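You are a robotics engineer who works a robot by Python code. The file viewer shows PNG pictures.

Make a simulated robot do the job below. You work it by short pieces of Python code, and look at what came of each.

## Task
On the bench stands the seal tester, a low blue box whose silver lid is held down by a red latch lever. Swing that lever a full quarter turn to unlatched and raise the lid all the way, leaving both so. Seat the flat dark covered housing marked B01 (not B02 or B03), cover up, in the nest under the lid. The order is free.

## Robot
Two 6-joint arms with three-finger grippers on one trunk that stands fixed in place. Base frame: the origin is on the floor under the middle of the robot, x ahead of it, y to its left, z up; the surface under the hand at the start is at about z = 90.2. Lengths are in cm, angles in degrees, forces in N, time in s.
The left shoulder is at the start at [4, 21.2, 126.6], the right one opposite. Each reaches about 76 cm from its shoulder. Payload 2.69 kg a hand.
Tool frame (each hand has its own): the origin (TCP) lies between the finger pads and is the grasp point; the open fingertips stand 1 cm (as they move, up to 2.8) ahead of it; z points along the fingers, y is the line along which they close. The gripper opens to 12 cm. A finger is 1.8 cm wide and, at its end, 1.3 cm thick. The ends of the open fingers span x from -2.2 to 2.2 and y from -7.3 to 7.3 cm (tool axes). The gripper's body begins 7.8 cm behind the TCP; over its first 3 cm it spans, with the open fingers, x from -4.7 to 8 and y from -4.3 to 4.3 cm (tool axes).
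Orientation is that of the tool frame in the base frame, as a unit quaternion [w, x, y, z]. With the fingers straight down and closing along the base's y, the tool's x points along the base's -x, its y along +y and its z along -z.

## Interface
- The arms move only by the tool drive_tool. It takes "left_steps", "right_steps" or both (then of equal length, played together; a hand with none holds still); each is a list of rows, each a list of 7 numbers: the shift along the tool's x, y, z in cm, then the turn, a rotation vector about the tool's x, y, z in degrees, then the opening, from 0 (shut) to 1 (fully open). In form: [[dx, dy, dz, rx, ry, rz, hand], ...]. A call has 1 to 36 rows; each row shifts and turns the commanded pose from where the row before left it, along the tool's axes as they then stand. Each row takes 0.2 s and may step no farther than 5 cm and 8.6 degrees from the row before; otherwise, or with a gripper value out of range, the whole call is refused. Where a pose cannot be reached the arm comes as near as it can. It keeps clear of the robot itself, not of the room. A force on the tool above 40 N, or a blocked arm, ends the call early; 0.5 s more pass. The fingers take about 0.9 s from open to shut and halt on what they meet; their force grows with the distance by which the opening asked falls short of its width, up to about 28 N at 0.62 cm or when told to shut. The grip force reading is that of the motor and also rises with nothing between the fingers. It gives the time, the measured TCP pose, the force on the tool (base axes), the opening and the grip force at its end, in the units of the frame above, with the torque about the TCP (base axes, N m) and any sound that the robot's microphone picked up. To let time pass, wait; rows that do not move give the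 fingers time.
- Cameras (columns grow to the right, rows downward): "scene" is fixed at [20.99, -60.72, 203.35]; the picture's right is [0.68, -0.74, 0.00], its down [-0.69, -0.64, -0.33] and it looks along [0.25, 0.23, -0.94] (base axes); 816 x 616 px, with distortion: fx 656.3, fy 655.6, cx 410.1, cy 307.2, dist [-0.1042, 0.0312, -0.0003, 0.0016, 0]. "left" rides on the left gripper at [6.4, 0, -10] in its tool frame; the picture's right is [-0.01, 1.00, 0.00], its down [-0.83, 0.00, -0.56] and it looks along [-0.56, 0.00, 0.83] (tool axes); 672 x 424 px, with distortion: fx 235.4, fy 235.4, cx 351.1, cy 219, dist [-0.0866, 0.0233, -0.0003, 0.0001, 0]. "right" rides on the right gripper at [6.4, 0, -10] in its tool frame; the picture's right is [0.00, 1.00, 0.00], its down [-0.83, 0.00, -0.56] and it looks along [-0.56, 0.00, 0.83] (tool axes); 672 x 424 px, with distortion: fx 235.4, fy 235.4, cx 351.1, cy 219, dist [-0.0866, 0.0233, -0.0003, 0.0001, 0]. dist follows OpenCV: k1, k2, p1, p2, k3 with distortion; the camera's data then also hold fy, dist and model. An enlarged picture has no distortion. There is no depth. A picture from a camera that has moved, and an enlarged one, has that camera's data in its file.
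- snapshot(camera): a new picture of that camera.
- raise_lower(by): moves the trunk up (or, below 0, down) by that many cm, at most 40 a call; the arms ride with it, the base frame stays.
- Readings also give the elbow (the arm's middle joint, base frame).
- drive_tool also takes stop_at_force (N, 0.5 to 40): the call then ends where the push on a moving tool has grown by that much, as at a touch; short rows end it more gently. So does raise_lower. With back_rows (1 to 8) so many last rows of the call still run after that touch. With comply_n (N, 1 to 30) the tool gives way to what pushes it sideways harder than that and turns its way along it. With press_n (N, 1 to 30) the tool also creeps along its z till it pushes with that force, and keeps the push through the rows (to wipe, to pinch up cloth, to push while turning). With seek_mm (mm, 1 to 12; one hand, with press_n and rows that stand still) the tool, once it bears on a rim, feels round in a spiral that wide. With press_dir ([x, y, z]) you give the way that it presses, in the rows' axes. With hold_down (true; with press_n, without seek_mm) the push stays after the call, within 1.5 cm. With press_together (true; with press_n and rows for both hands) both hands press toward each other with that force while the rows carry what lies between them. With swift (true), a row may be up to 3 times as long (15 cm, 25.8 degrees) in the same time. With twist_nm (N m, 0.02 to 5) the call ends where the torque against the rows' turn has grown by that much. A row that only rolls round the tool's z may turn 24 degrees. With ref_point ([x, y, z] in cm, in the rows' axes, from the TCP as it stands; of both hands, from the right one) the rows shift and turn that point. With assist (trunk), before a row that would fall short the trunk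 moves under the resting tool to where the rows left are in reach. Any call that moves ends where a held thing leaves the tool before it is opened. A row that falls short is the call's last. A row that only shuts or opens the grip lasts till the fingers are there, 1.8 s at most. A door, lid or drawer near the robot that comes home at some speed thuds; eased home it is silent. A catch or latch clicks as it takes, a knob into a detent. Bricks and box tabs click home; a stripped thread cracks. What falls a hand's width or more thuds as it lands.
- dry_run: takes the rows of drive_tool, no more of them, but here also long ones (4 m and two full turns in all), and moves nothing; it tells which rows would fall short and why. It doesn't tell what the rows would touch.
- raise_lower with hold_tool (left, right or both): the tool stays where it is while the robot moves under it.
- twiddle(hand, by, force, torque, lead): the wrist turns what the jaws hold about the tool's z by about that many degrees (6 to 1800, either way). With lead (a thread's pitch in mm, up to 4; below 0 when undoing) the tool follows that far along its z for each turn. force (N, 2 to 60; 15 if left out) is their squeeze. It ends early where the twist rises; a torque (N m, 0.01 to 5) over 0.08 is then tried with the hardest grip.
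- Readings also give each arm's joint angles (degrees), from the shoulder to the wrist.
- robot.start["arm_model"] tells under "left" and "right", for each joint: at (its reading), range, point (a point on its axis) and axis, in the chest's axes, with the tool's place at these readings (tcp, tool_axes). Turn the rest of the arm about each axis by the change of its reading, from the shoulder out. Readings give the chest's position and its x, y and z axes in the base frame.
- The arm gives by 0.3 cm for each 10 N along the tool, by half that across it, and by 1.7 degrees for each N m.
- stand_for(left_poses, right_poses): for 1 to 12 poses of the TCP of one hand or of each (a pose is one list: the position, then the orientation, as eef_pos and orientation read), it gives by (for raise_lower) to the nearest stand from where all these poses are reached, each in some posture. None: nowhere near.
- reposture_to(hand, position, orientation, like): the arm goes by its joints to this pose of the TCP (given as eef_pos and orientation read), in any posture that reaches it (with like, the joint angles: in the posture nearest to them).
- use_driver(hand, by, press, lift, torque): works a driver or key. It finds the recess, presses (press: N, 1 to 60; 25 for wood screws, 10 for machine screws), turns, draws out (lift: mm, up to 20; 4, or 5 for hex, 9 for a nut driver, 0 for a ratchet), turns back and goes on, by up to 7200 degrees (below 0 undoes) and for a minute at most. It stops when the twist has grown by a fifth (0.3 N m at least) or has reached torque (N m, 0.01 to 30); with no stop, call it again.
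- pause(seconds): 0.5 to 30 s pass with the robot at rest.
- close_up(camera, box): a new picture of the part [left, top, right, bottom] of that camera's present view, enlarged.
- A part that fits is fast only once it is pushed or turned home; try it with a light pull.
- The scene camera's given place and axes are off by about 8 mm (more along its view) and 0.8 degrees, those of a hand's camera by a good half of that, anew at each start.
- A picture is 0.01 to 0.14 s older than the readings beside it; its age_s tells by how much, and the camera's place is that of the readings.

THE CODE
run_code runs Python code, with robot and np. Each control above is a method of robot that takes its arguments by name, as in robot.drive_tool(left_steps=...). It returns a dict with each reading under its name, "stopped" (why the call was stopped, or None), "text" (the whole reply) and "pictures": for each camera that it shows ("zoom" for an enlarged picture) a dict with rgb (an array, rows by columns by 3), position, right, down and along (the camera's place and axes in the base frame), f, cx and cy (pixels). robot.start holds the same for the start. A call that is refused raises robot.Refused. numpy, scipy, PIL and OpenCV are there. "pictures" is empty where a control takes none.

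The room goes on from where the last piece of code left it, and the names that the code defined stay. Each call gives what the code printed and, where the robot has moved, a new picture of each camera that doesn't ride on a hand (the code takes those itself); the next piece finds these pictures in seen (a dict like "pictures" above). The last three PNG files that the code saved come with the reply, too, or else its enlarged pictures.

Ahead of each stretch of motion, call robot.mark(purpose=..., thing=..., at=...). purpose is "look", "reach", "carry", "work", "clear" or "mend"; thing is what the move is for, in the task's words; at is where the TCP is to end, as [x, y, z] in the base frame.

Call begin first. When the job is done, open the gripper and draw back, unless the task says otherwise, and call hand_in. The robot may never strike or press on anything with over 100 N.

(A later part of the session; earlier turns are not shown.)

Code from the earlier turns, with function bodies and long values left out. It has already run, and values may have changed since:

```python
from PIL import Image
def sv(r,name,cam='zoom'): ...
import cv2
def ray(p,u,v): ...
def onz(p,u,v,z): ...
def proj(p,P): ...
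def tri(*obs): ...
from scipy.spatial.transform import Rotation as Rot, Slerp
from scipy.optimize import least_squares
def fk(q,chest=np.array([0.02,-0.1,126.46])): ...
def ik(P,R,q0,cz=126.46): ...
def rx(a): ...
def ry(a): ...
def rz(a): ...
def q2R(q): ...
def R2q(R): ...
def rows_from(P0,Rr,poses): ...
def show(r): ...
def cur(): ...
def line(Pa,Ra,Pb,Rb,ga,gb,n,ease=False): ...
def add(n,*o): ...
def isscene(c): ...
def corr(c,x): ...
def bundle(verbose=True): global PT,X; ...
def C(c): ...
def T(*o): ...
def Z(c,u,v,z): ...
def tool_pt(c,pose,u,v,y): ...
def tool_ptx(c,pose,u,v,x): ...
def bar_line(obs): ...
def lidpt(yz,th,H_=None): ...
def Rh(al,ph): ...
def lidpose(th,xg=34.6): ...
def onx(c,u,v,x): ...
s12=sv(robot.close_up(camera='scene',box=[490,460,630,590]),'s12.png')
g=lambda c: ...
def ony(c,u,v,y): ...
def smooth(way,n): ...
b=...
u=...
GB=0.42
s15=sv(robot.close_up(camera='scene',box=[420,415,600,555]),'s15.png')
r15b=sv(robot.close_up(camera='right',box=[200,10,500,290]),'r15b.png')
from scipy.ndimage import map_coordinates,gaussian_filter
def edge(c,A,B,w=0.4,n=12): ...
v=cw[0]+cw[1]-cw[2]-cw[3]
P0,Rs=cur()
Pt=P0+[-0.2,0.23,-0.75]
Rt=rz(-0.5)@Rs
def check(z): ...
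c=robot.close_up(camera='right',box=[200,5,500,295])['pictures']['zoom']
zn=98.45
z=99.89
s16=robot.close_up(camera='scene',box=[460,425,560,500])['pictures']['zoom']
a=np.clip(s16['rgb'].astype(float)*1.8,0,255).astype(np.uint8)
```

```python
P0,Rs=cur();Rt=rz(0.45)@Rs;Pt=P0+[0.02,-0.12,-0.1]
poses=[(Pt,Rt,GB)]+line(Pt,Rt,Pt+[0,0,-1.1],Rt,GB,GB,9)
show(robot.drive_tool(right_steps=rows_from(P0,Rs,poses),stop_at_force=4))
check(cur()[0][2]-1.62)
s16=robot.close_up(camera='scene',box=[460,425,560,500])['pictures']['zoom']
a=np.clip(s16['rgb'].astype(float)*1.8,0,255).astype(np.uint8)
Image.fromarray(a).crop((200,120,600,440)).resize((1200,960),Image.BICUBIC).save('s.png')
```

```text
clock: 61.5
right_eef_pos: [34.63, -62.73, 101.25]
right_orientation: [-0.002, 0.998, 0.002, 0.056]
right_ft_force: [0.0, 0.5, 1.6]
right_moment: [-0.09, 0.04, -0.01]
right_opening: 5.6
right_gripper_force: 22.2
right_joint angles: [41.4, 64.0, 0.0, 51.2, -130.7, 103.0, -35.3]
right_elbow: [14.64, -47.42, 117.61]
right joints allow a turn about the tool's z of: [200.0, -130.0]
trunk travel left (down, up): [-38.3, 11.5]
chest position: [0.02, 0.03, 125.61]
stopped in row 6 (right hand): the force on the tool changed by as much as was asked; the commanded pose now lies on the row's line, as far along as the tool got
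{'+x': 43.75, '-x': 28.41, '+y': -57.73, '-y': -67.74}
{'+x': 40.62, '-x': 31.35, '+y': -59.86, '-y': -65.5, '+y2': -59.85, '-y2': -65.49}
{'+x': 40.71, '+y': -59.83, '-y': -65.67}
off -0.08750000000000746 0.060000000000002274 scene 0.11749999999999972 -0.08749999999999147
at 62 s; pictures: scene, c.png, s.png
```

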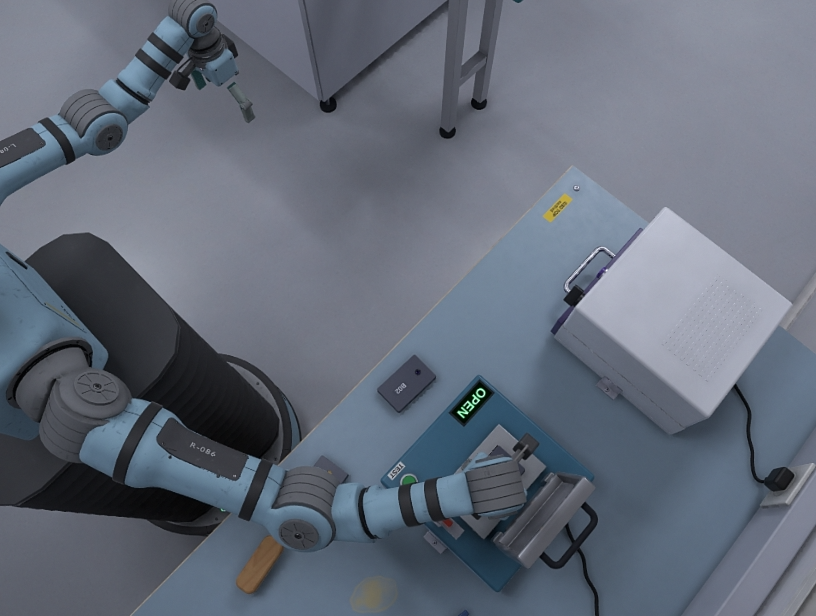

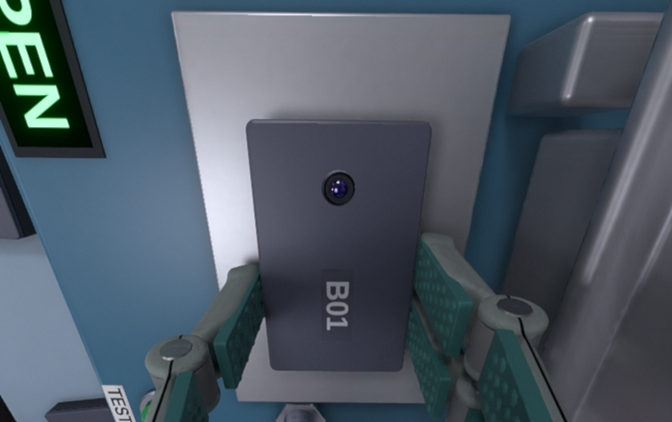

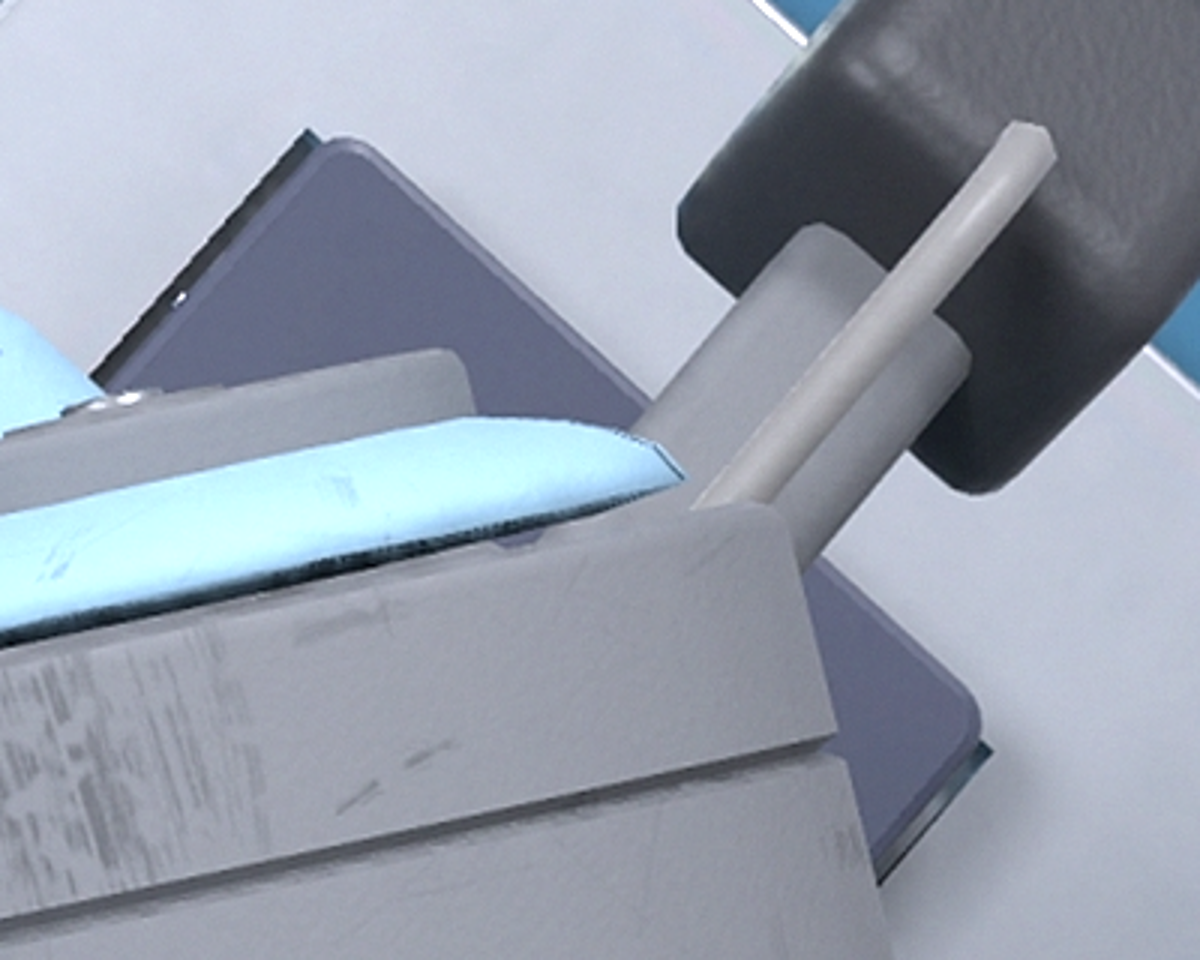

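```python
def relpose(z,verbose=True):
    c=robot.close_up(camera='right',box=[200,0,500,300])['pictures']['zoom'];k=C(c);zn=98.3
    E={}
    for nm,A,B in[('+x',[43.6,-58.5,zn],[43.6,-67,zn]),('-x',[28.5,-60,zn],[28.5,-66,zn]),('+y',[36.5,-57.8,zn],[43,-57.8,zn]),('-y',[38,-67.8,zn],[43,-67.8,zn]),('h+x',[40.6,-60.4,z],[40.6,-65.,z]),('h-x',[31.4,-60.4,z],[31.4,-65.,z]),('h+y',[32,-59.9,z],[40.1,-59.9,z]),('h-y',[31.9,-65.5,z],[40.1,-65.5,z])]:
        e=edge(c,A,B,.35,30);j=0 if 'x' in nm else 1;e=e[np.abs(e[:,j]-np.median(e[:,j]))<.06];E[nm]=[proj(k,P) for P in e]
    for nm,A,B in[('+y',[28.8,-57.8,zn],[29.6,-57.8,zn])]:E[nm]+=[proj(k,P) for P in edge(c,A,B,.25,6)]
    tgt={'+x':43.5,'-x':28.5,'+y':-57.78,'-y':-67.78}
    def cam(x):
        R=Rot.from_rotvec(np.radians(x[3:])).as_matrix();o=dict(k);o.update(position=k['position']+x[:3],right=R@k['right'],down=R@k['down'],along=R@k['along']);return o
    def f(x):
        o=cam(x);return np.r_[[(onz(o,*uv,zn)[0 if 'x' in nm else 1]-t)/.03 for nm,t in tgt.items() for uv in E[nm]],x[3:]/1.]
    s=least_squares(f,np.zeros(6),loss='soft_l1');o=cam(s.x);print(s.x,s.cost)
    for zz in(z-.5,z-.25,z,z+.25):print(round(zz,2),{nm:round(float(np.median([onz(o,*uv,zz)[0 if 'x' in nm else 1] for uv in E[nm]])),2) for nm in E if nm[0]=='h'})
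relpose(99.63)
print('pocket x 31.24..40.77 y -59.82..-65.74')
```

```text
[ 0.02 -0.11 -0.05  0.23 -0.15 -0.11] 16.608236622144116
99.13 {'h+x': 40.64, 'h-x': 31.07, 'h+y': -59.8, 'h-y': -65.68}
99.38 {'h+x': 40.63, 'h-x': 31.26, 'h+y': -59.86, 'h-y': -65.61}
99.63 {'h+x': 40.62, 'h-x': 31.45, 'h+y': -59.92, 'h-y': -65.55}
99.88 {'h+x': 40.6, 'h-x': 31.65, 'h+y': -59.99, 'h-y': -65.49}
pocket x 31.24..40.77 y -59.82..-65.74
at 62 s; pictures: 126_zoom.png
```

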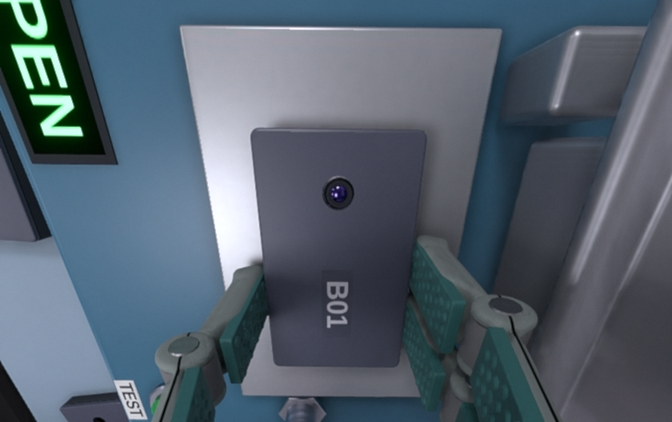

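```python
robot.mark(purpose='carry',thing='housing B01',at=cur()[0].tolist())
show(robot.drive_tool(right_steps=[[0,0,0,0,0,0,0.46],[0,0,0,0,0,0,0.49],[0,0,0,0,0,0,0.53]]))
relpose(99.15)
s16=robot.close_up(camera='scene',box=[460,425,560,500])['pictures']['zoom']
a=np.clip(s16['rgb'].astype(float)*1.8,0,255).astype(np.uint8)
Image.fromarray(a).crop((200,120,600,440)).resize((1200,960),Image.BICUBIC).save('s.png')
r17=sv(robot.close_up(camera='right',box=[200,0,500,300]),'r17.png')
```

```text
clock: 62.9
right_eef_pos: [34.68, -62.79, 101.23]
right_orientation: [-0.003, 0.998, 0.002, 0.057]
right_ft_force: [-0.2, -0.2, 0.4]
right_mean force: [-0.13, -0.07, 0.61]
right_moment: [0.0, -0.02, 0.01]
right_opening: 6.32
right_gripper_force: 0.0
right_joint angles: [40.6, 64.4, 0.0, 51.6, -129.7, 102.6, -35.1]
right_elbow: [14.16, -47.64, 117.55]
right joints allow a turn about the tool's z of: [200.0, -130.0]
trunk travel left (down, up): [-38.3, 11.5]
chest position: [0.04, -0.01, 125.61]
[ 0.02 -0.15 -0.05  0.29 -0.38  0.01] 8.19454716265817
98.65 {'h+x': 40.64, 'h-x': 30.99, 'h+y': -59.76, 'h-y': -65.66}
98.9 {'h+x': 40.62, 'h-x': 31.17, 'h+y': -59.82, 'h-y': -65.6}
99.15 {'h+x': 40.61, 'h-x': 31.36, 'h+y': -59.88, 'h-y': -65.54}
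99.4 {'h+x': 40.59, 'h-x': 31.54, 'h+y': -59.94, 'h-y': -65.48}
at 63 s; pictures: scene, s.png, r17.png
```

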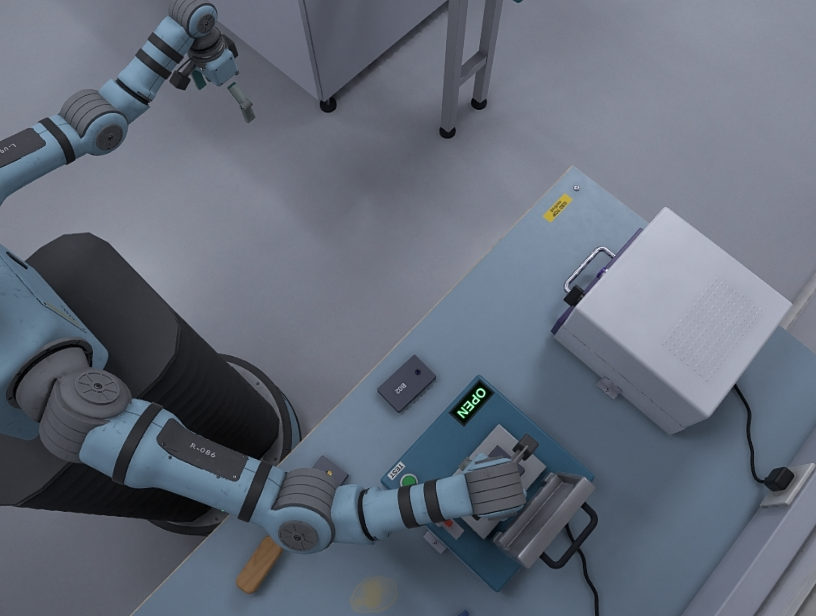

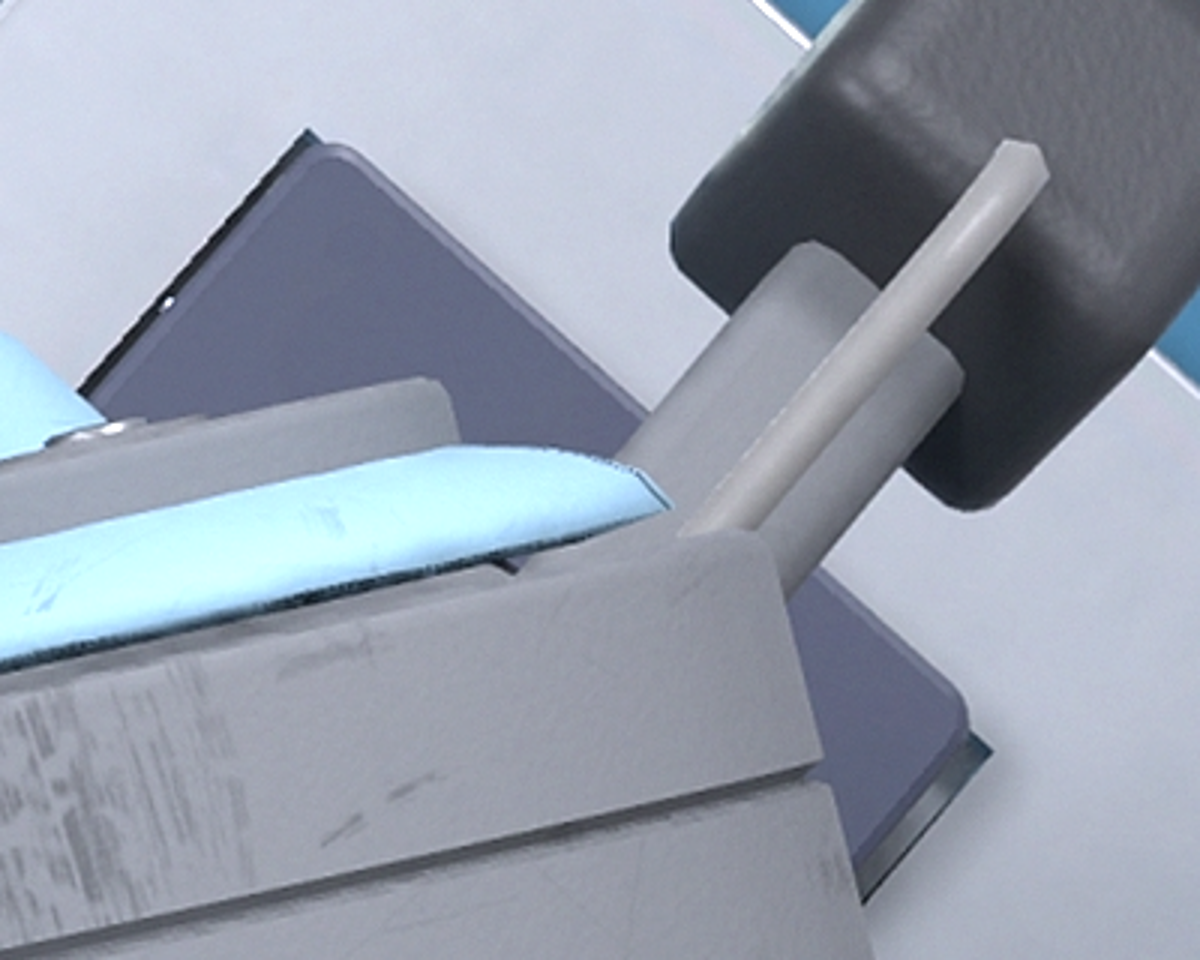

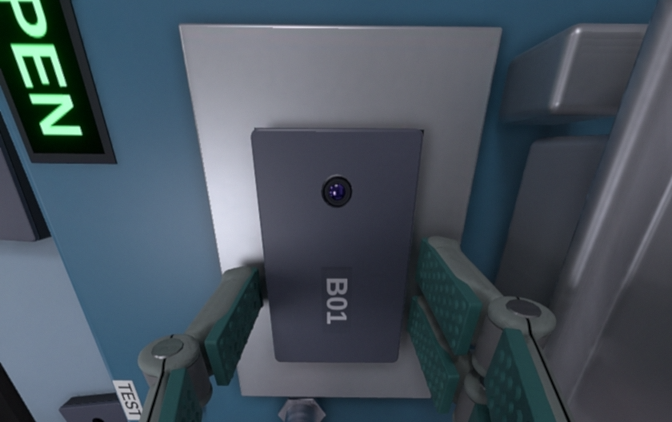

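```python
P0,Rs=cur();Pe=np.array([41,-46,109.]);Re=Rh(24,14)
pts,t=smooth([P0,P0+[0,0.05,2.2],[36,-58.5,106],Pe],14);sl=Slerp([0,1],Rot.from_matrix([Rs,Re]))
poses=[(P,sl(float(np.clip((s-.1)/.7,0,1))).as_matrix(),0.53+0.3*float(np.clip((s-.4)/.6,0,1))) for P,s in zip(pts,t)]
d=robot.dry_run(right_steps=rows_from(P0,Rs,poses))['text'];print(d);assert 'every row' in d
robot.mark(purpose='clear',thing='housing B01',at=Pe.tolist())
show(robot.drive_tool(right_steps=rows_from(P0,Rs,poses)))
r18=sv(robot.snapshot(camera='right'),'r18.png','right')
s18=sv(robot.close_up(camera='scene',box=[420,415,600,555]),'s18.png')
s19=robot.close_up(camera='scene',box=[490,460,630,590])['pictures']['zoom']
print('lid shift px',cv2.phaseCorrelate(g(s12)[190:330,490:610],g(s19)[190:330,490:610]))
a=Z(s18,108,398,101.45);b=Z(s18,211,496,101.45);print('lever',np.degrees(np.arctan2(*(b-a)[[1,0]])))
u,v=proj(C(r18),[36,-62.8,99]);r18a=sv(robot.close_up(camera='right',box=[int(max(0,u-100)),int(max(0,v-90)),int(min(672,u+100)),int(v+90)]),'r18a.png')
```

```text
right hand would fall short: row 9 (row 9: the arm can't take that pose from this posture; short by 1.9 cm and 3.0 degrees; another posture of the arm reaches the last pose; with assist the robot looks for a place from which the rows are in reach)
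Traceback (most recent call last):
  File "code46", line 5, in <module>
    d=robot.dry_run(right_steps=rows_from(P0,Rs,poses))['text'];print(d);assert 'every row' in d
                                                                                ^^^^^^^^^^^^^^^^
AssertionError
at 63 s; pictures: scene
```

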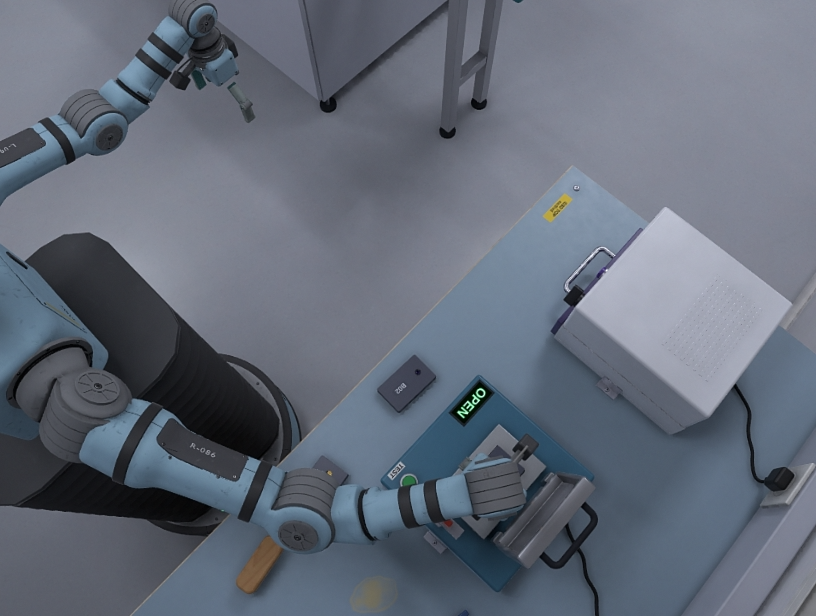

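```python
P0,Rs=cur();Pe=np.array([47,-45,108.]);Re=Rh(24,12)
pts,t=smooth([P0,P0+[0,0.05,2.2],[39,-58.5,105.5],Pe],14);sl=Slerp([0,1],Rot.from_matrix([Rs,Re]))
poses=[(P,sl(float(np.clip((s-.1)/.8,0,1))).as_matrix(),0.53+0.47*float(np.clip((s-.4)/.6,0,1))) for P,s in zip(pts,t)]
d=robot.dry_run(right_steps=rows_from(P0,Rs,poses))['text'];print(d);assert 'every row' in d
robot.mark(purpose='clear',thing='housing B01',at=Pe.tolist())
show(robot.drive_tool(right_steps=rows_from(P0,Rs,poses)))
r18=sv(robot.snapshot(camera='right'),'r18.png','right')
s18=sv(robot.close_up(camera='scene',box=[420,415,600,555]),'s18.png')
s19=robot.close_up(camera='scene',box=[490,460,630,590])['pictures']['zoom']
print('lid shift px',cv2.phaseCorrelate(g(s12)[190:330,490:610],g(s19)[190:330,490:610]))
a=Z(s18,108,398,101.45);b=Z(s18,211,496,101.45);print('lever',np.degrees(np.arctan2(*(b-a)[[1,0]])))
u,v=proj(C(r18),[36,-62.8,99]);r18a=sv(robot.close_up(camera='right',box=[int(max(0,u-90)),int(max(0,v-70)),int(min(672,u+90)),int(min(424,v+70))]),'r18a.png')
```

```text
every row is in reach
clock: 66.2
right_eef_pos: [46.84, -45.0, 108.2]
right_orientation: [0.102, 0.973, 0.021, 0.206]
right_ft_force: [0.1, 0.1, 0.3]
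right_moment: [-0.01, 0.0, 0.01]
right_opening: 11.98
right_gripper_force: 0.0
right_joint angles: [41.8, 43.4, 0.0, 98.1, -146.4, 114.0, -3.6]
right_elbow: [20.41, -41.33, 111.65]
right joints allow a turn about the tool's z of: [170.0, -160.0]
trunk travel left (down, up): [-38.3, 11.5]
chest position: [0.03, 0.02, 125.62]
lid shift px ((-0.0025446744674724187, -0.005456577537103158), 1.0266885505782233)
lever -89.73134162934207
at 66 s; pictures: scene, r18.png, s18.png, r18a.png
```

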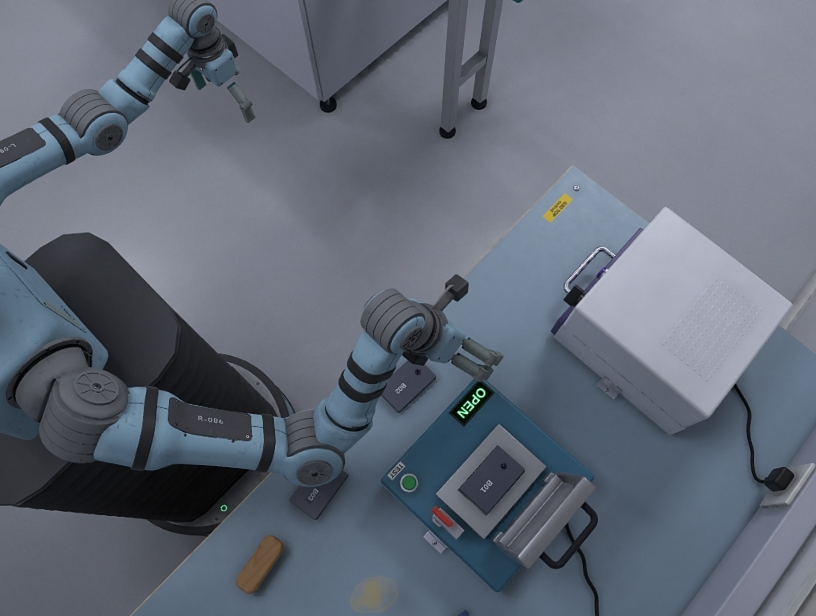

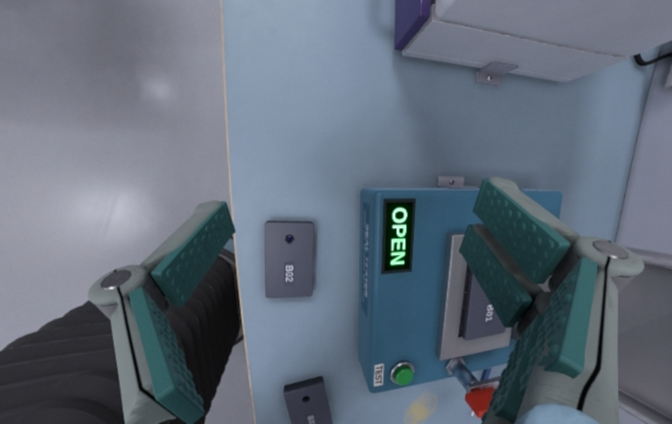

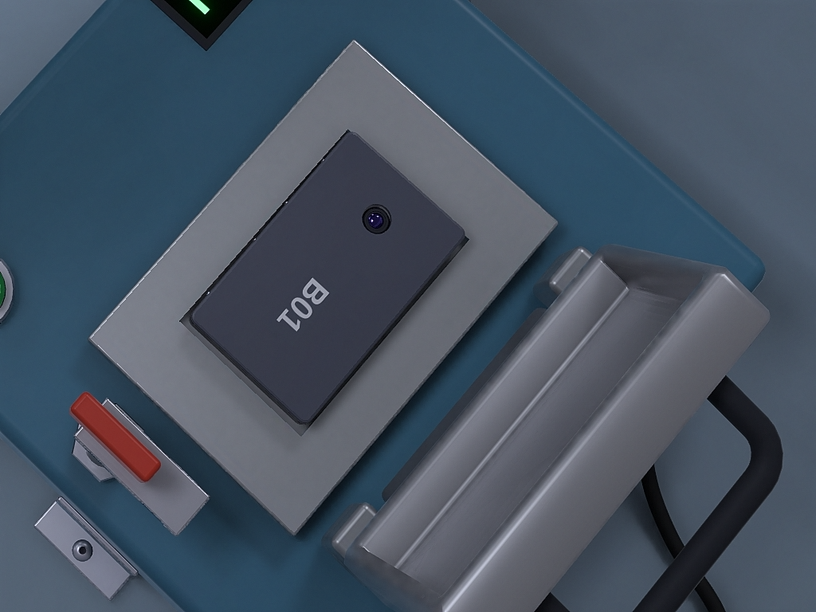

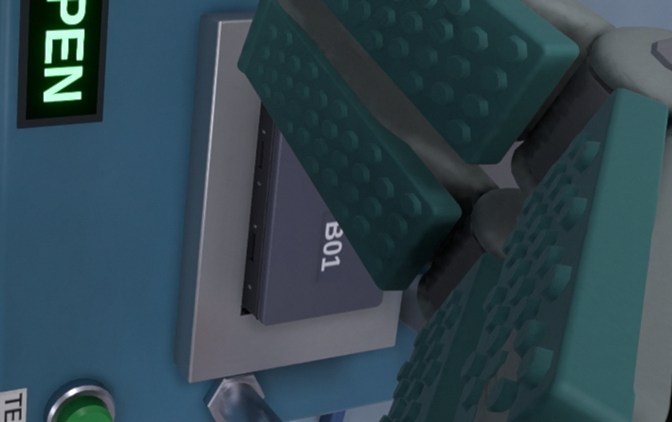

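```python
r18b=robot.close_up(camera='right',box=[435,255,515,365])['pictures']['zoom']
Image.fromarray(np.clip(r18b['rgb']*2.0,0,255).astype(np.uint8)).resize((1344,844),Image.BICUBIC).save('a.png')
k=C(r18b);im=g(r18b)
for x in(32,34.5,36,38.5):
    zs=np.arange(97.9,99.81,.1);uv=np.array([proj(k,[x,-59.9,z]) for z in zs]);print(x,map_coordinates(im,[uv[:,1],uv[:,0]],order=1).astype(int))
print(zs)
z=99.25
for nm,A,B in[('h+x',[40.6,-60.4,z],[40.6,-65.,z]),('h-x',[31.4,-60.4,z],[31.4,-65.,z]),('n-x',[28.5,-60.4,98.3],[28.5,-65.,98.3]),('h+y',[32,-59.85,z],[40.1,-59.85,z]),('h-y',[31.9,-65.5,z],[40.1,-65.5,z])]:
    j=0 if 'x' in nm else 1;print(nm,edge(r17,A,B,.25,8)[:,j],edge(s18,A,B,.18,8)[:,j])
```

```text
32 [87 87 86 85 82 76 21 26 26 29 29 29 30 33 32 46 46 56 69 62]
34.5 [83 82 80 79 75 76 21 22 20 12 29 29 29 38 34 43 46 61 70 62]
36 [82 80 79 77 75 70 27 27 27 28 28 29 30 41 35 44 50 66 70 62]
38.5 [80 79 79 78 75 75 26 27 22 22 29 29 29 45 38 44 49 74 63 61]
[97.9 98.  98.1 98.2 98.3 98.4 98.5 98.6 98.7 98.8 98.9 99.  99.1 99.2
 99.3 99.4 99.5 99.6 99.7 99.8]
h+x [40.61 40.51 40.52 40.5  40.62 40.63 40.64 40.63] [40.69 40.7  40.71 40.71 40.71 40.71 40.72 40.72]
h-x [31.26 31.26 31.26 31.24 31.25 31.26 31.26 31.27] [31.34 31.35 31.35 31.35 31.36 31.36 31.36 31.37]
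n-x [28.27 28.3  28.28 28.27 28.27 28.28 28.27 28.26] [28.55 28.54 28.55 28.55 28.5  28.48 28.49 28.49]
h+y [-59.84 -59.83 -59.6  -59.8  -59.81 -59.79 -59.79 -59.78] [-59.82 -59.82 -59.81 -59.82 -59.82 -59.83 -59.82 -59.83]
h-y [-65.5  -65.42 -65.47 -65.42 -65.42 -65.39 -65.46 -65.44] [-65.66 -65.67 -65.67 -65.67 -65.68 -65.68 -65.68 -65.68]
at 66 s; pictures: a.png
```

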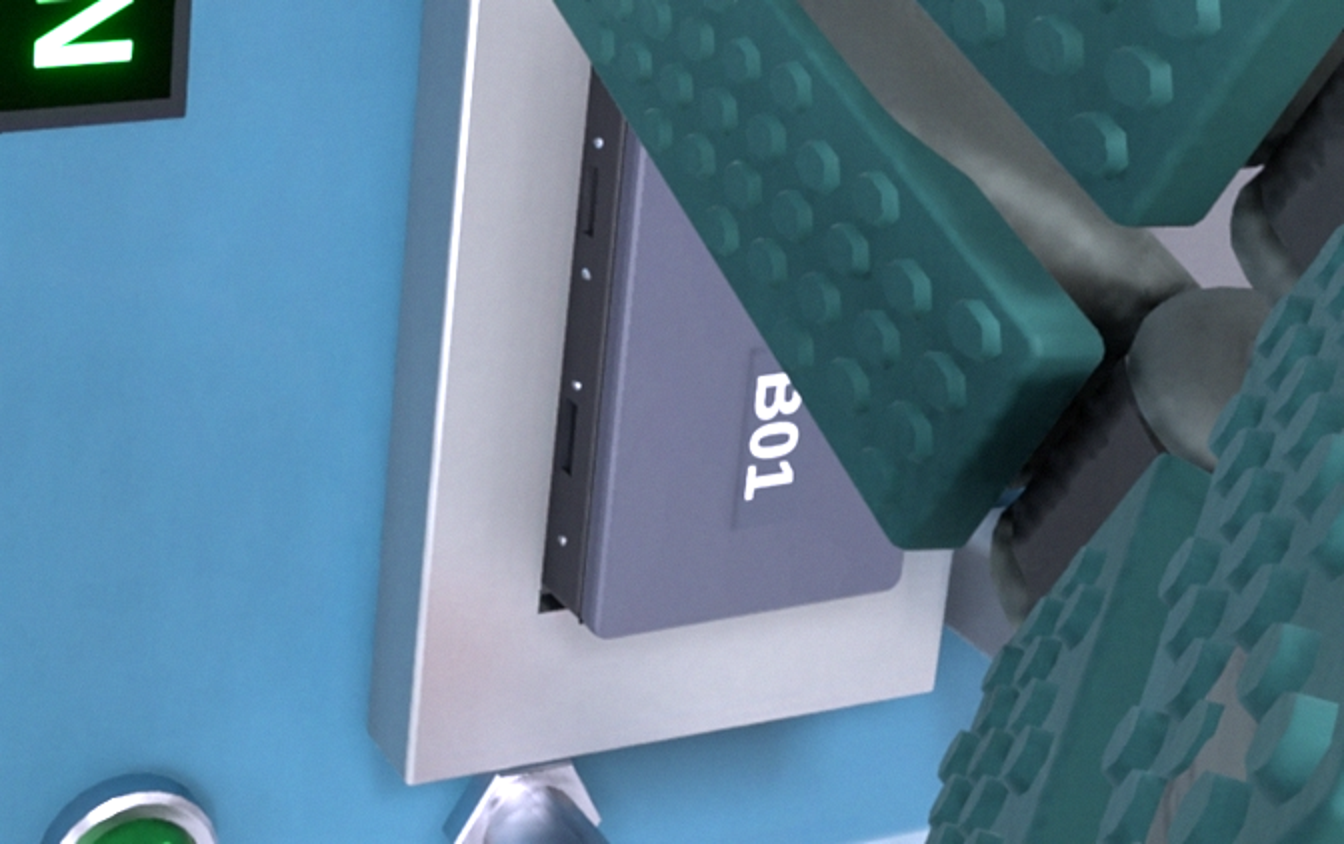

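Request:
hand_in()

```text
Handed in.
```

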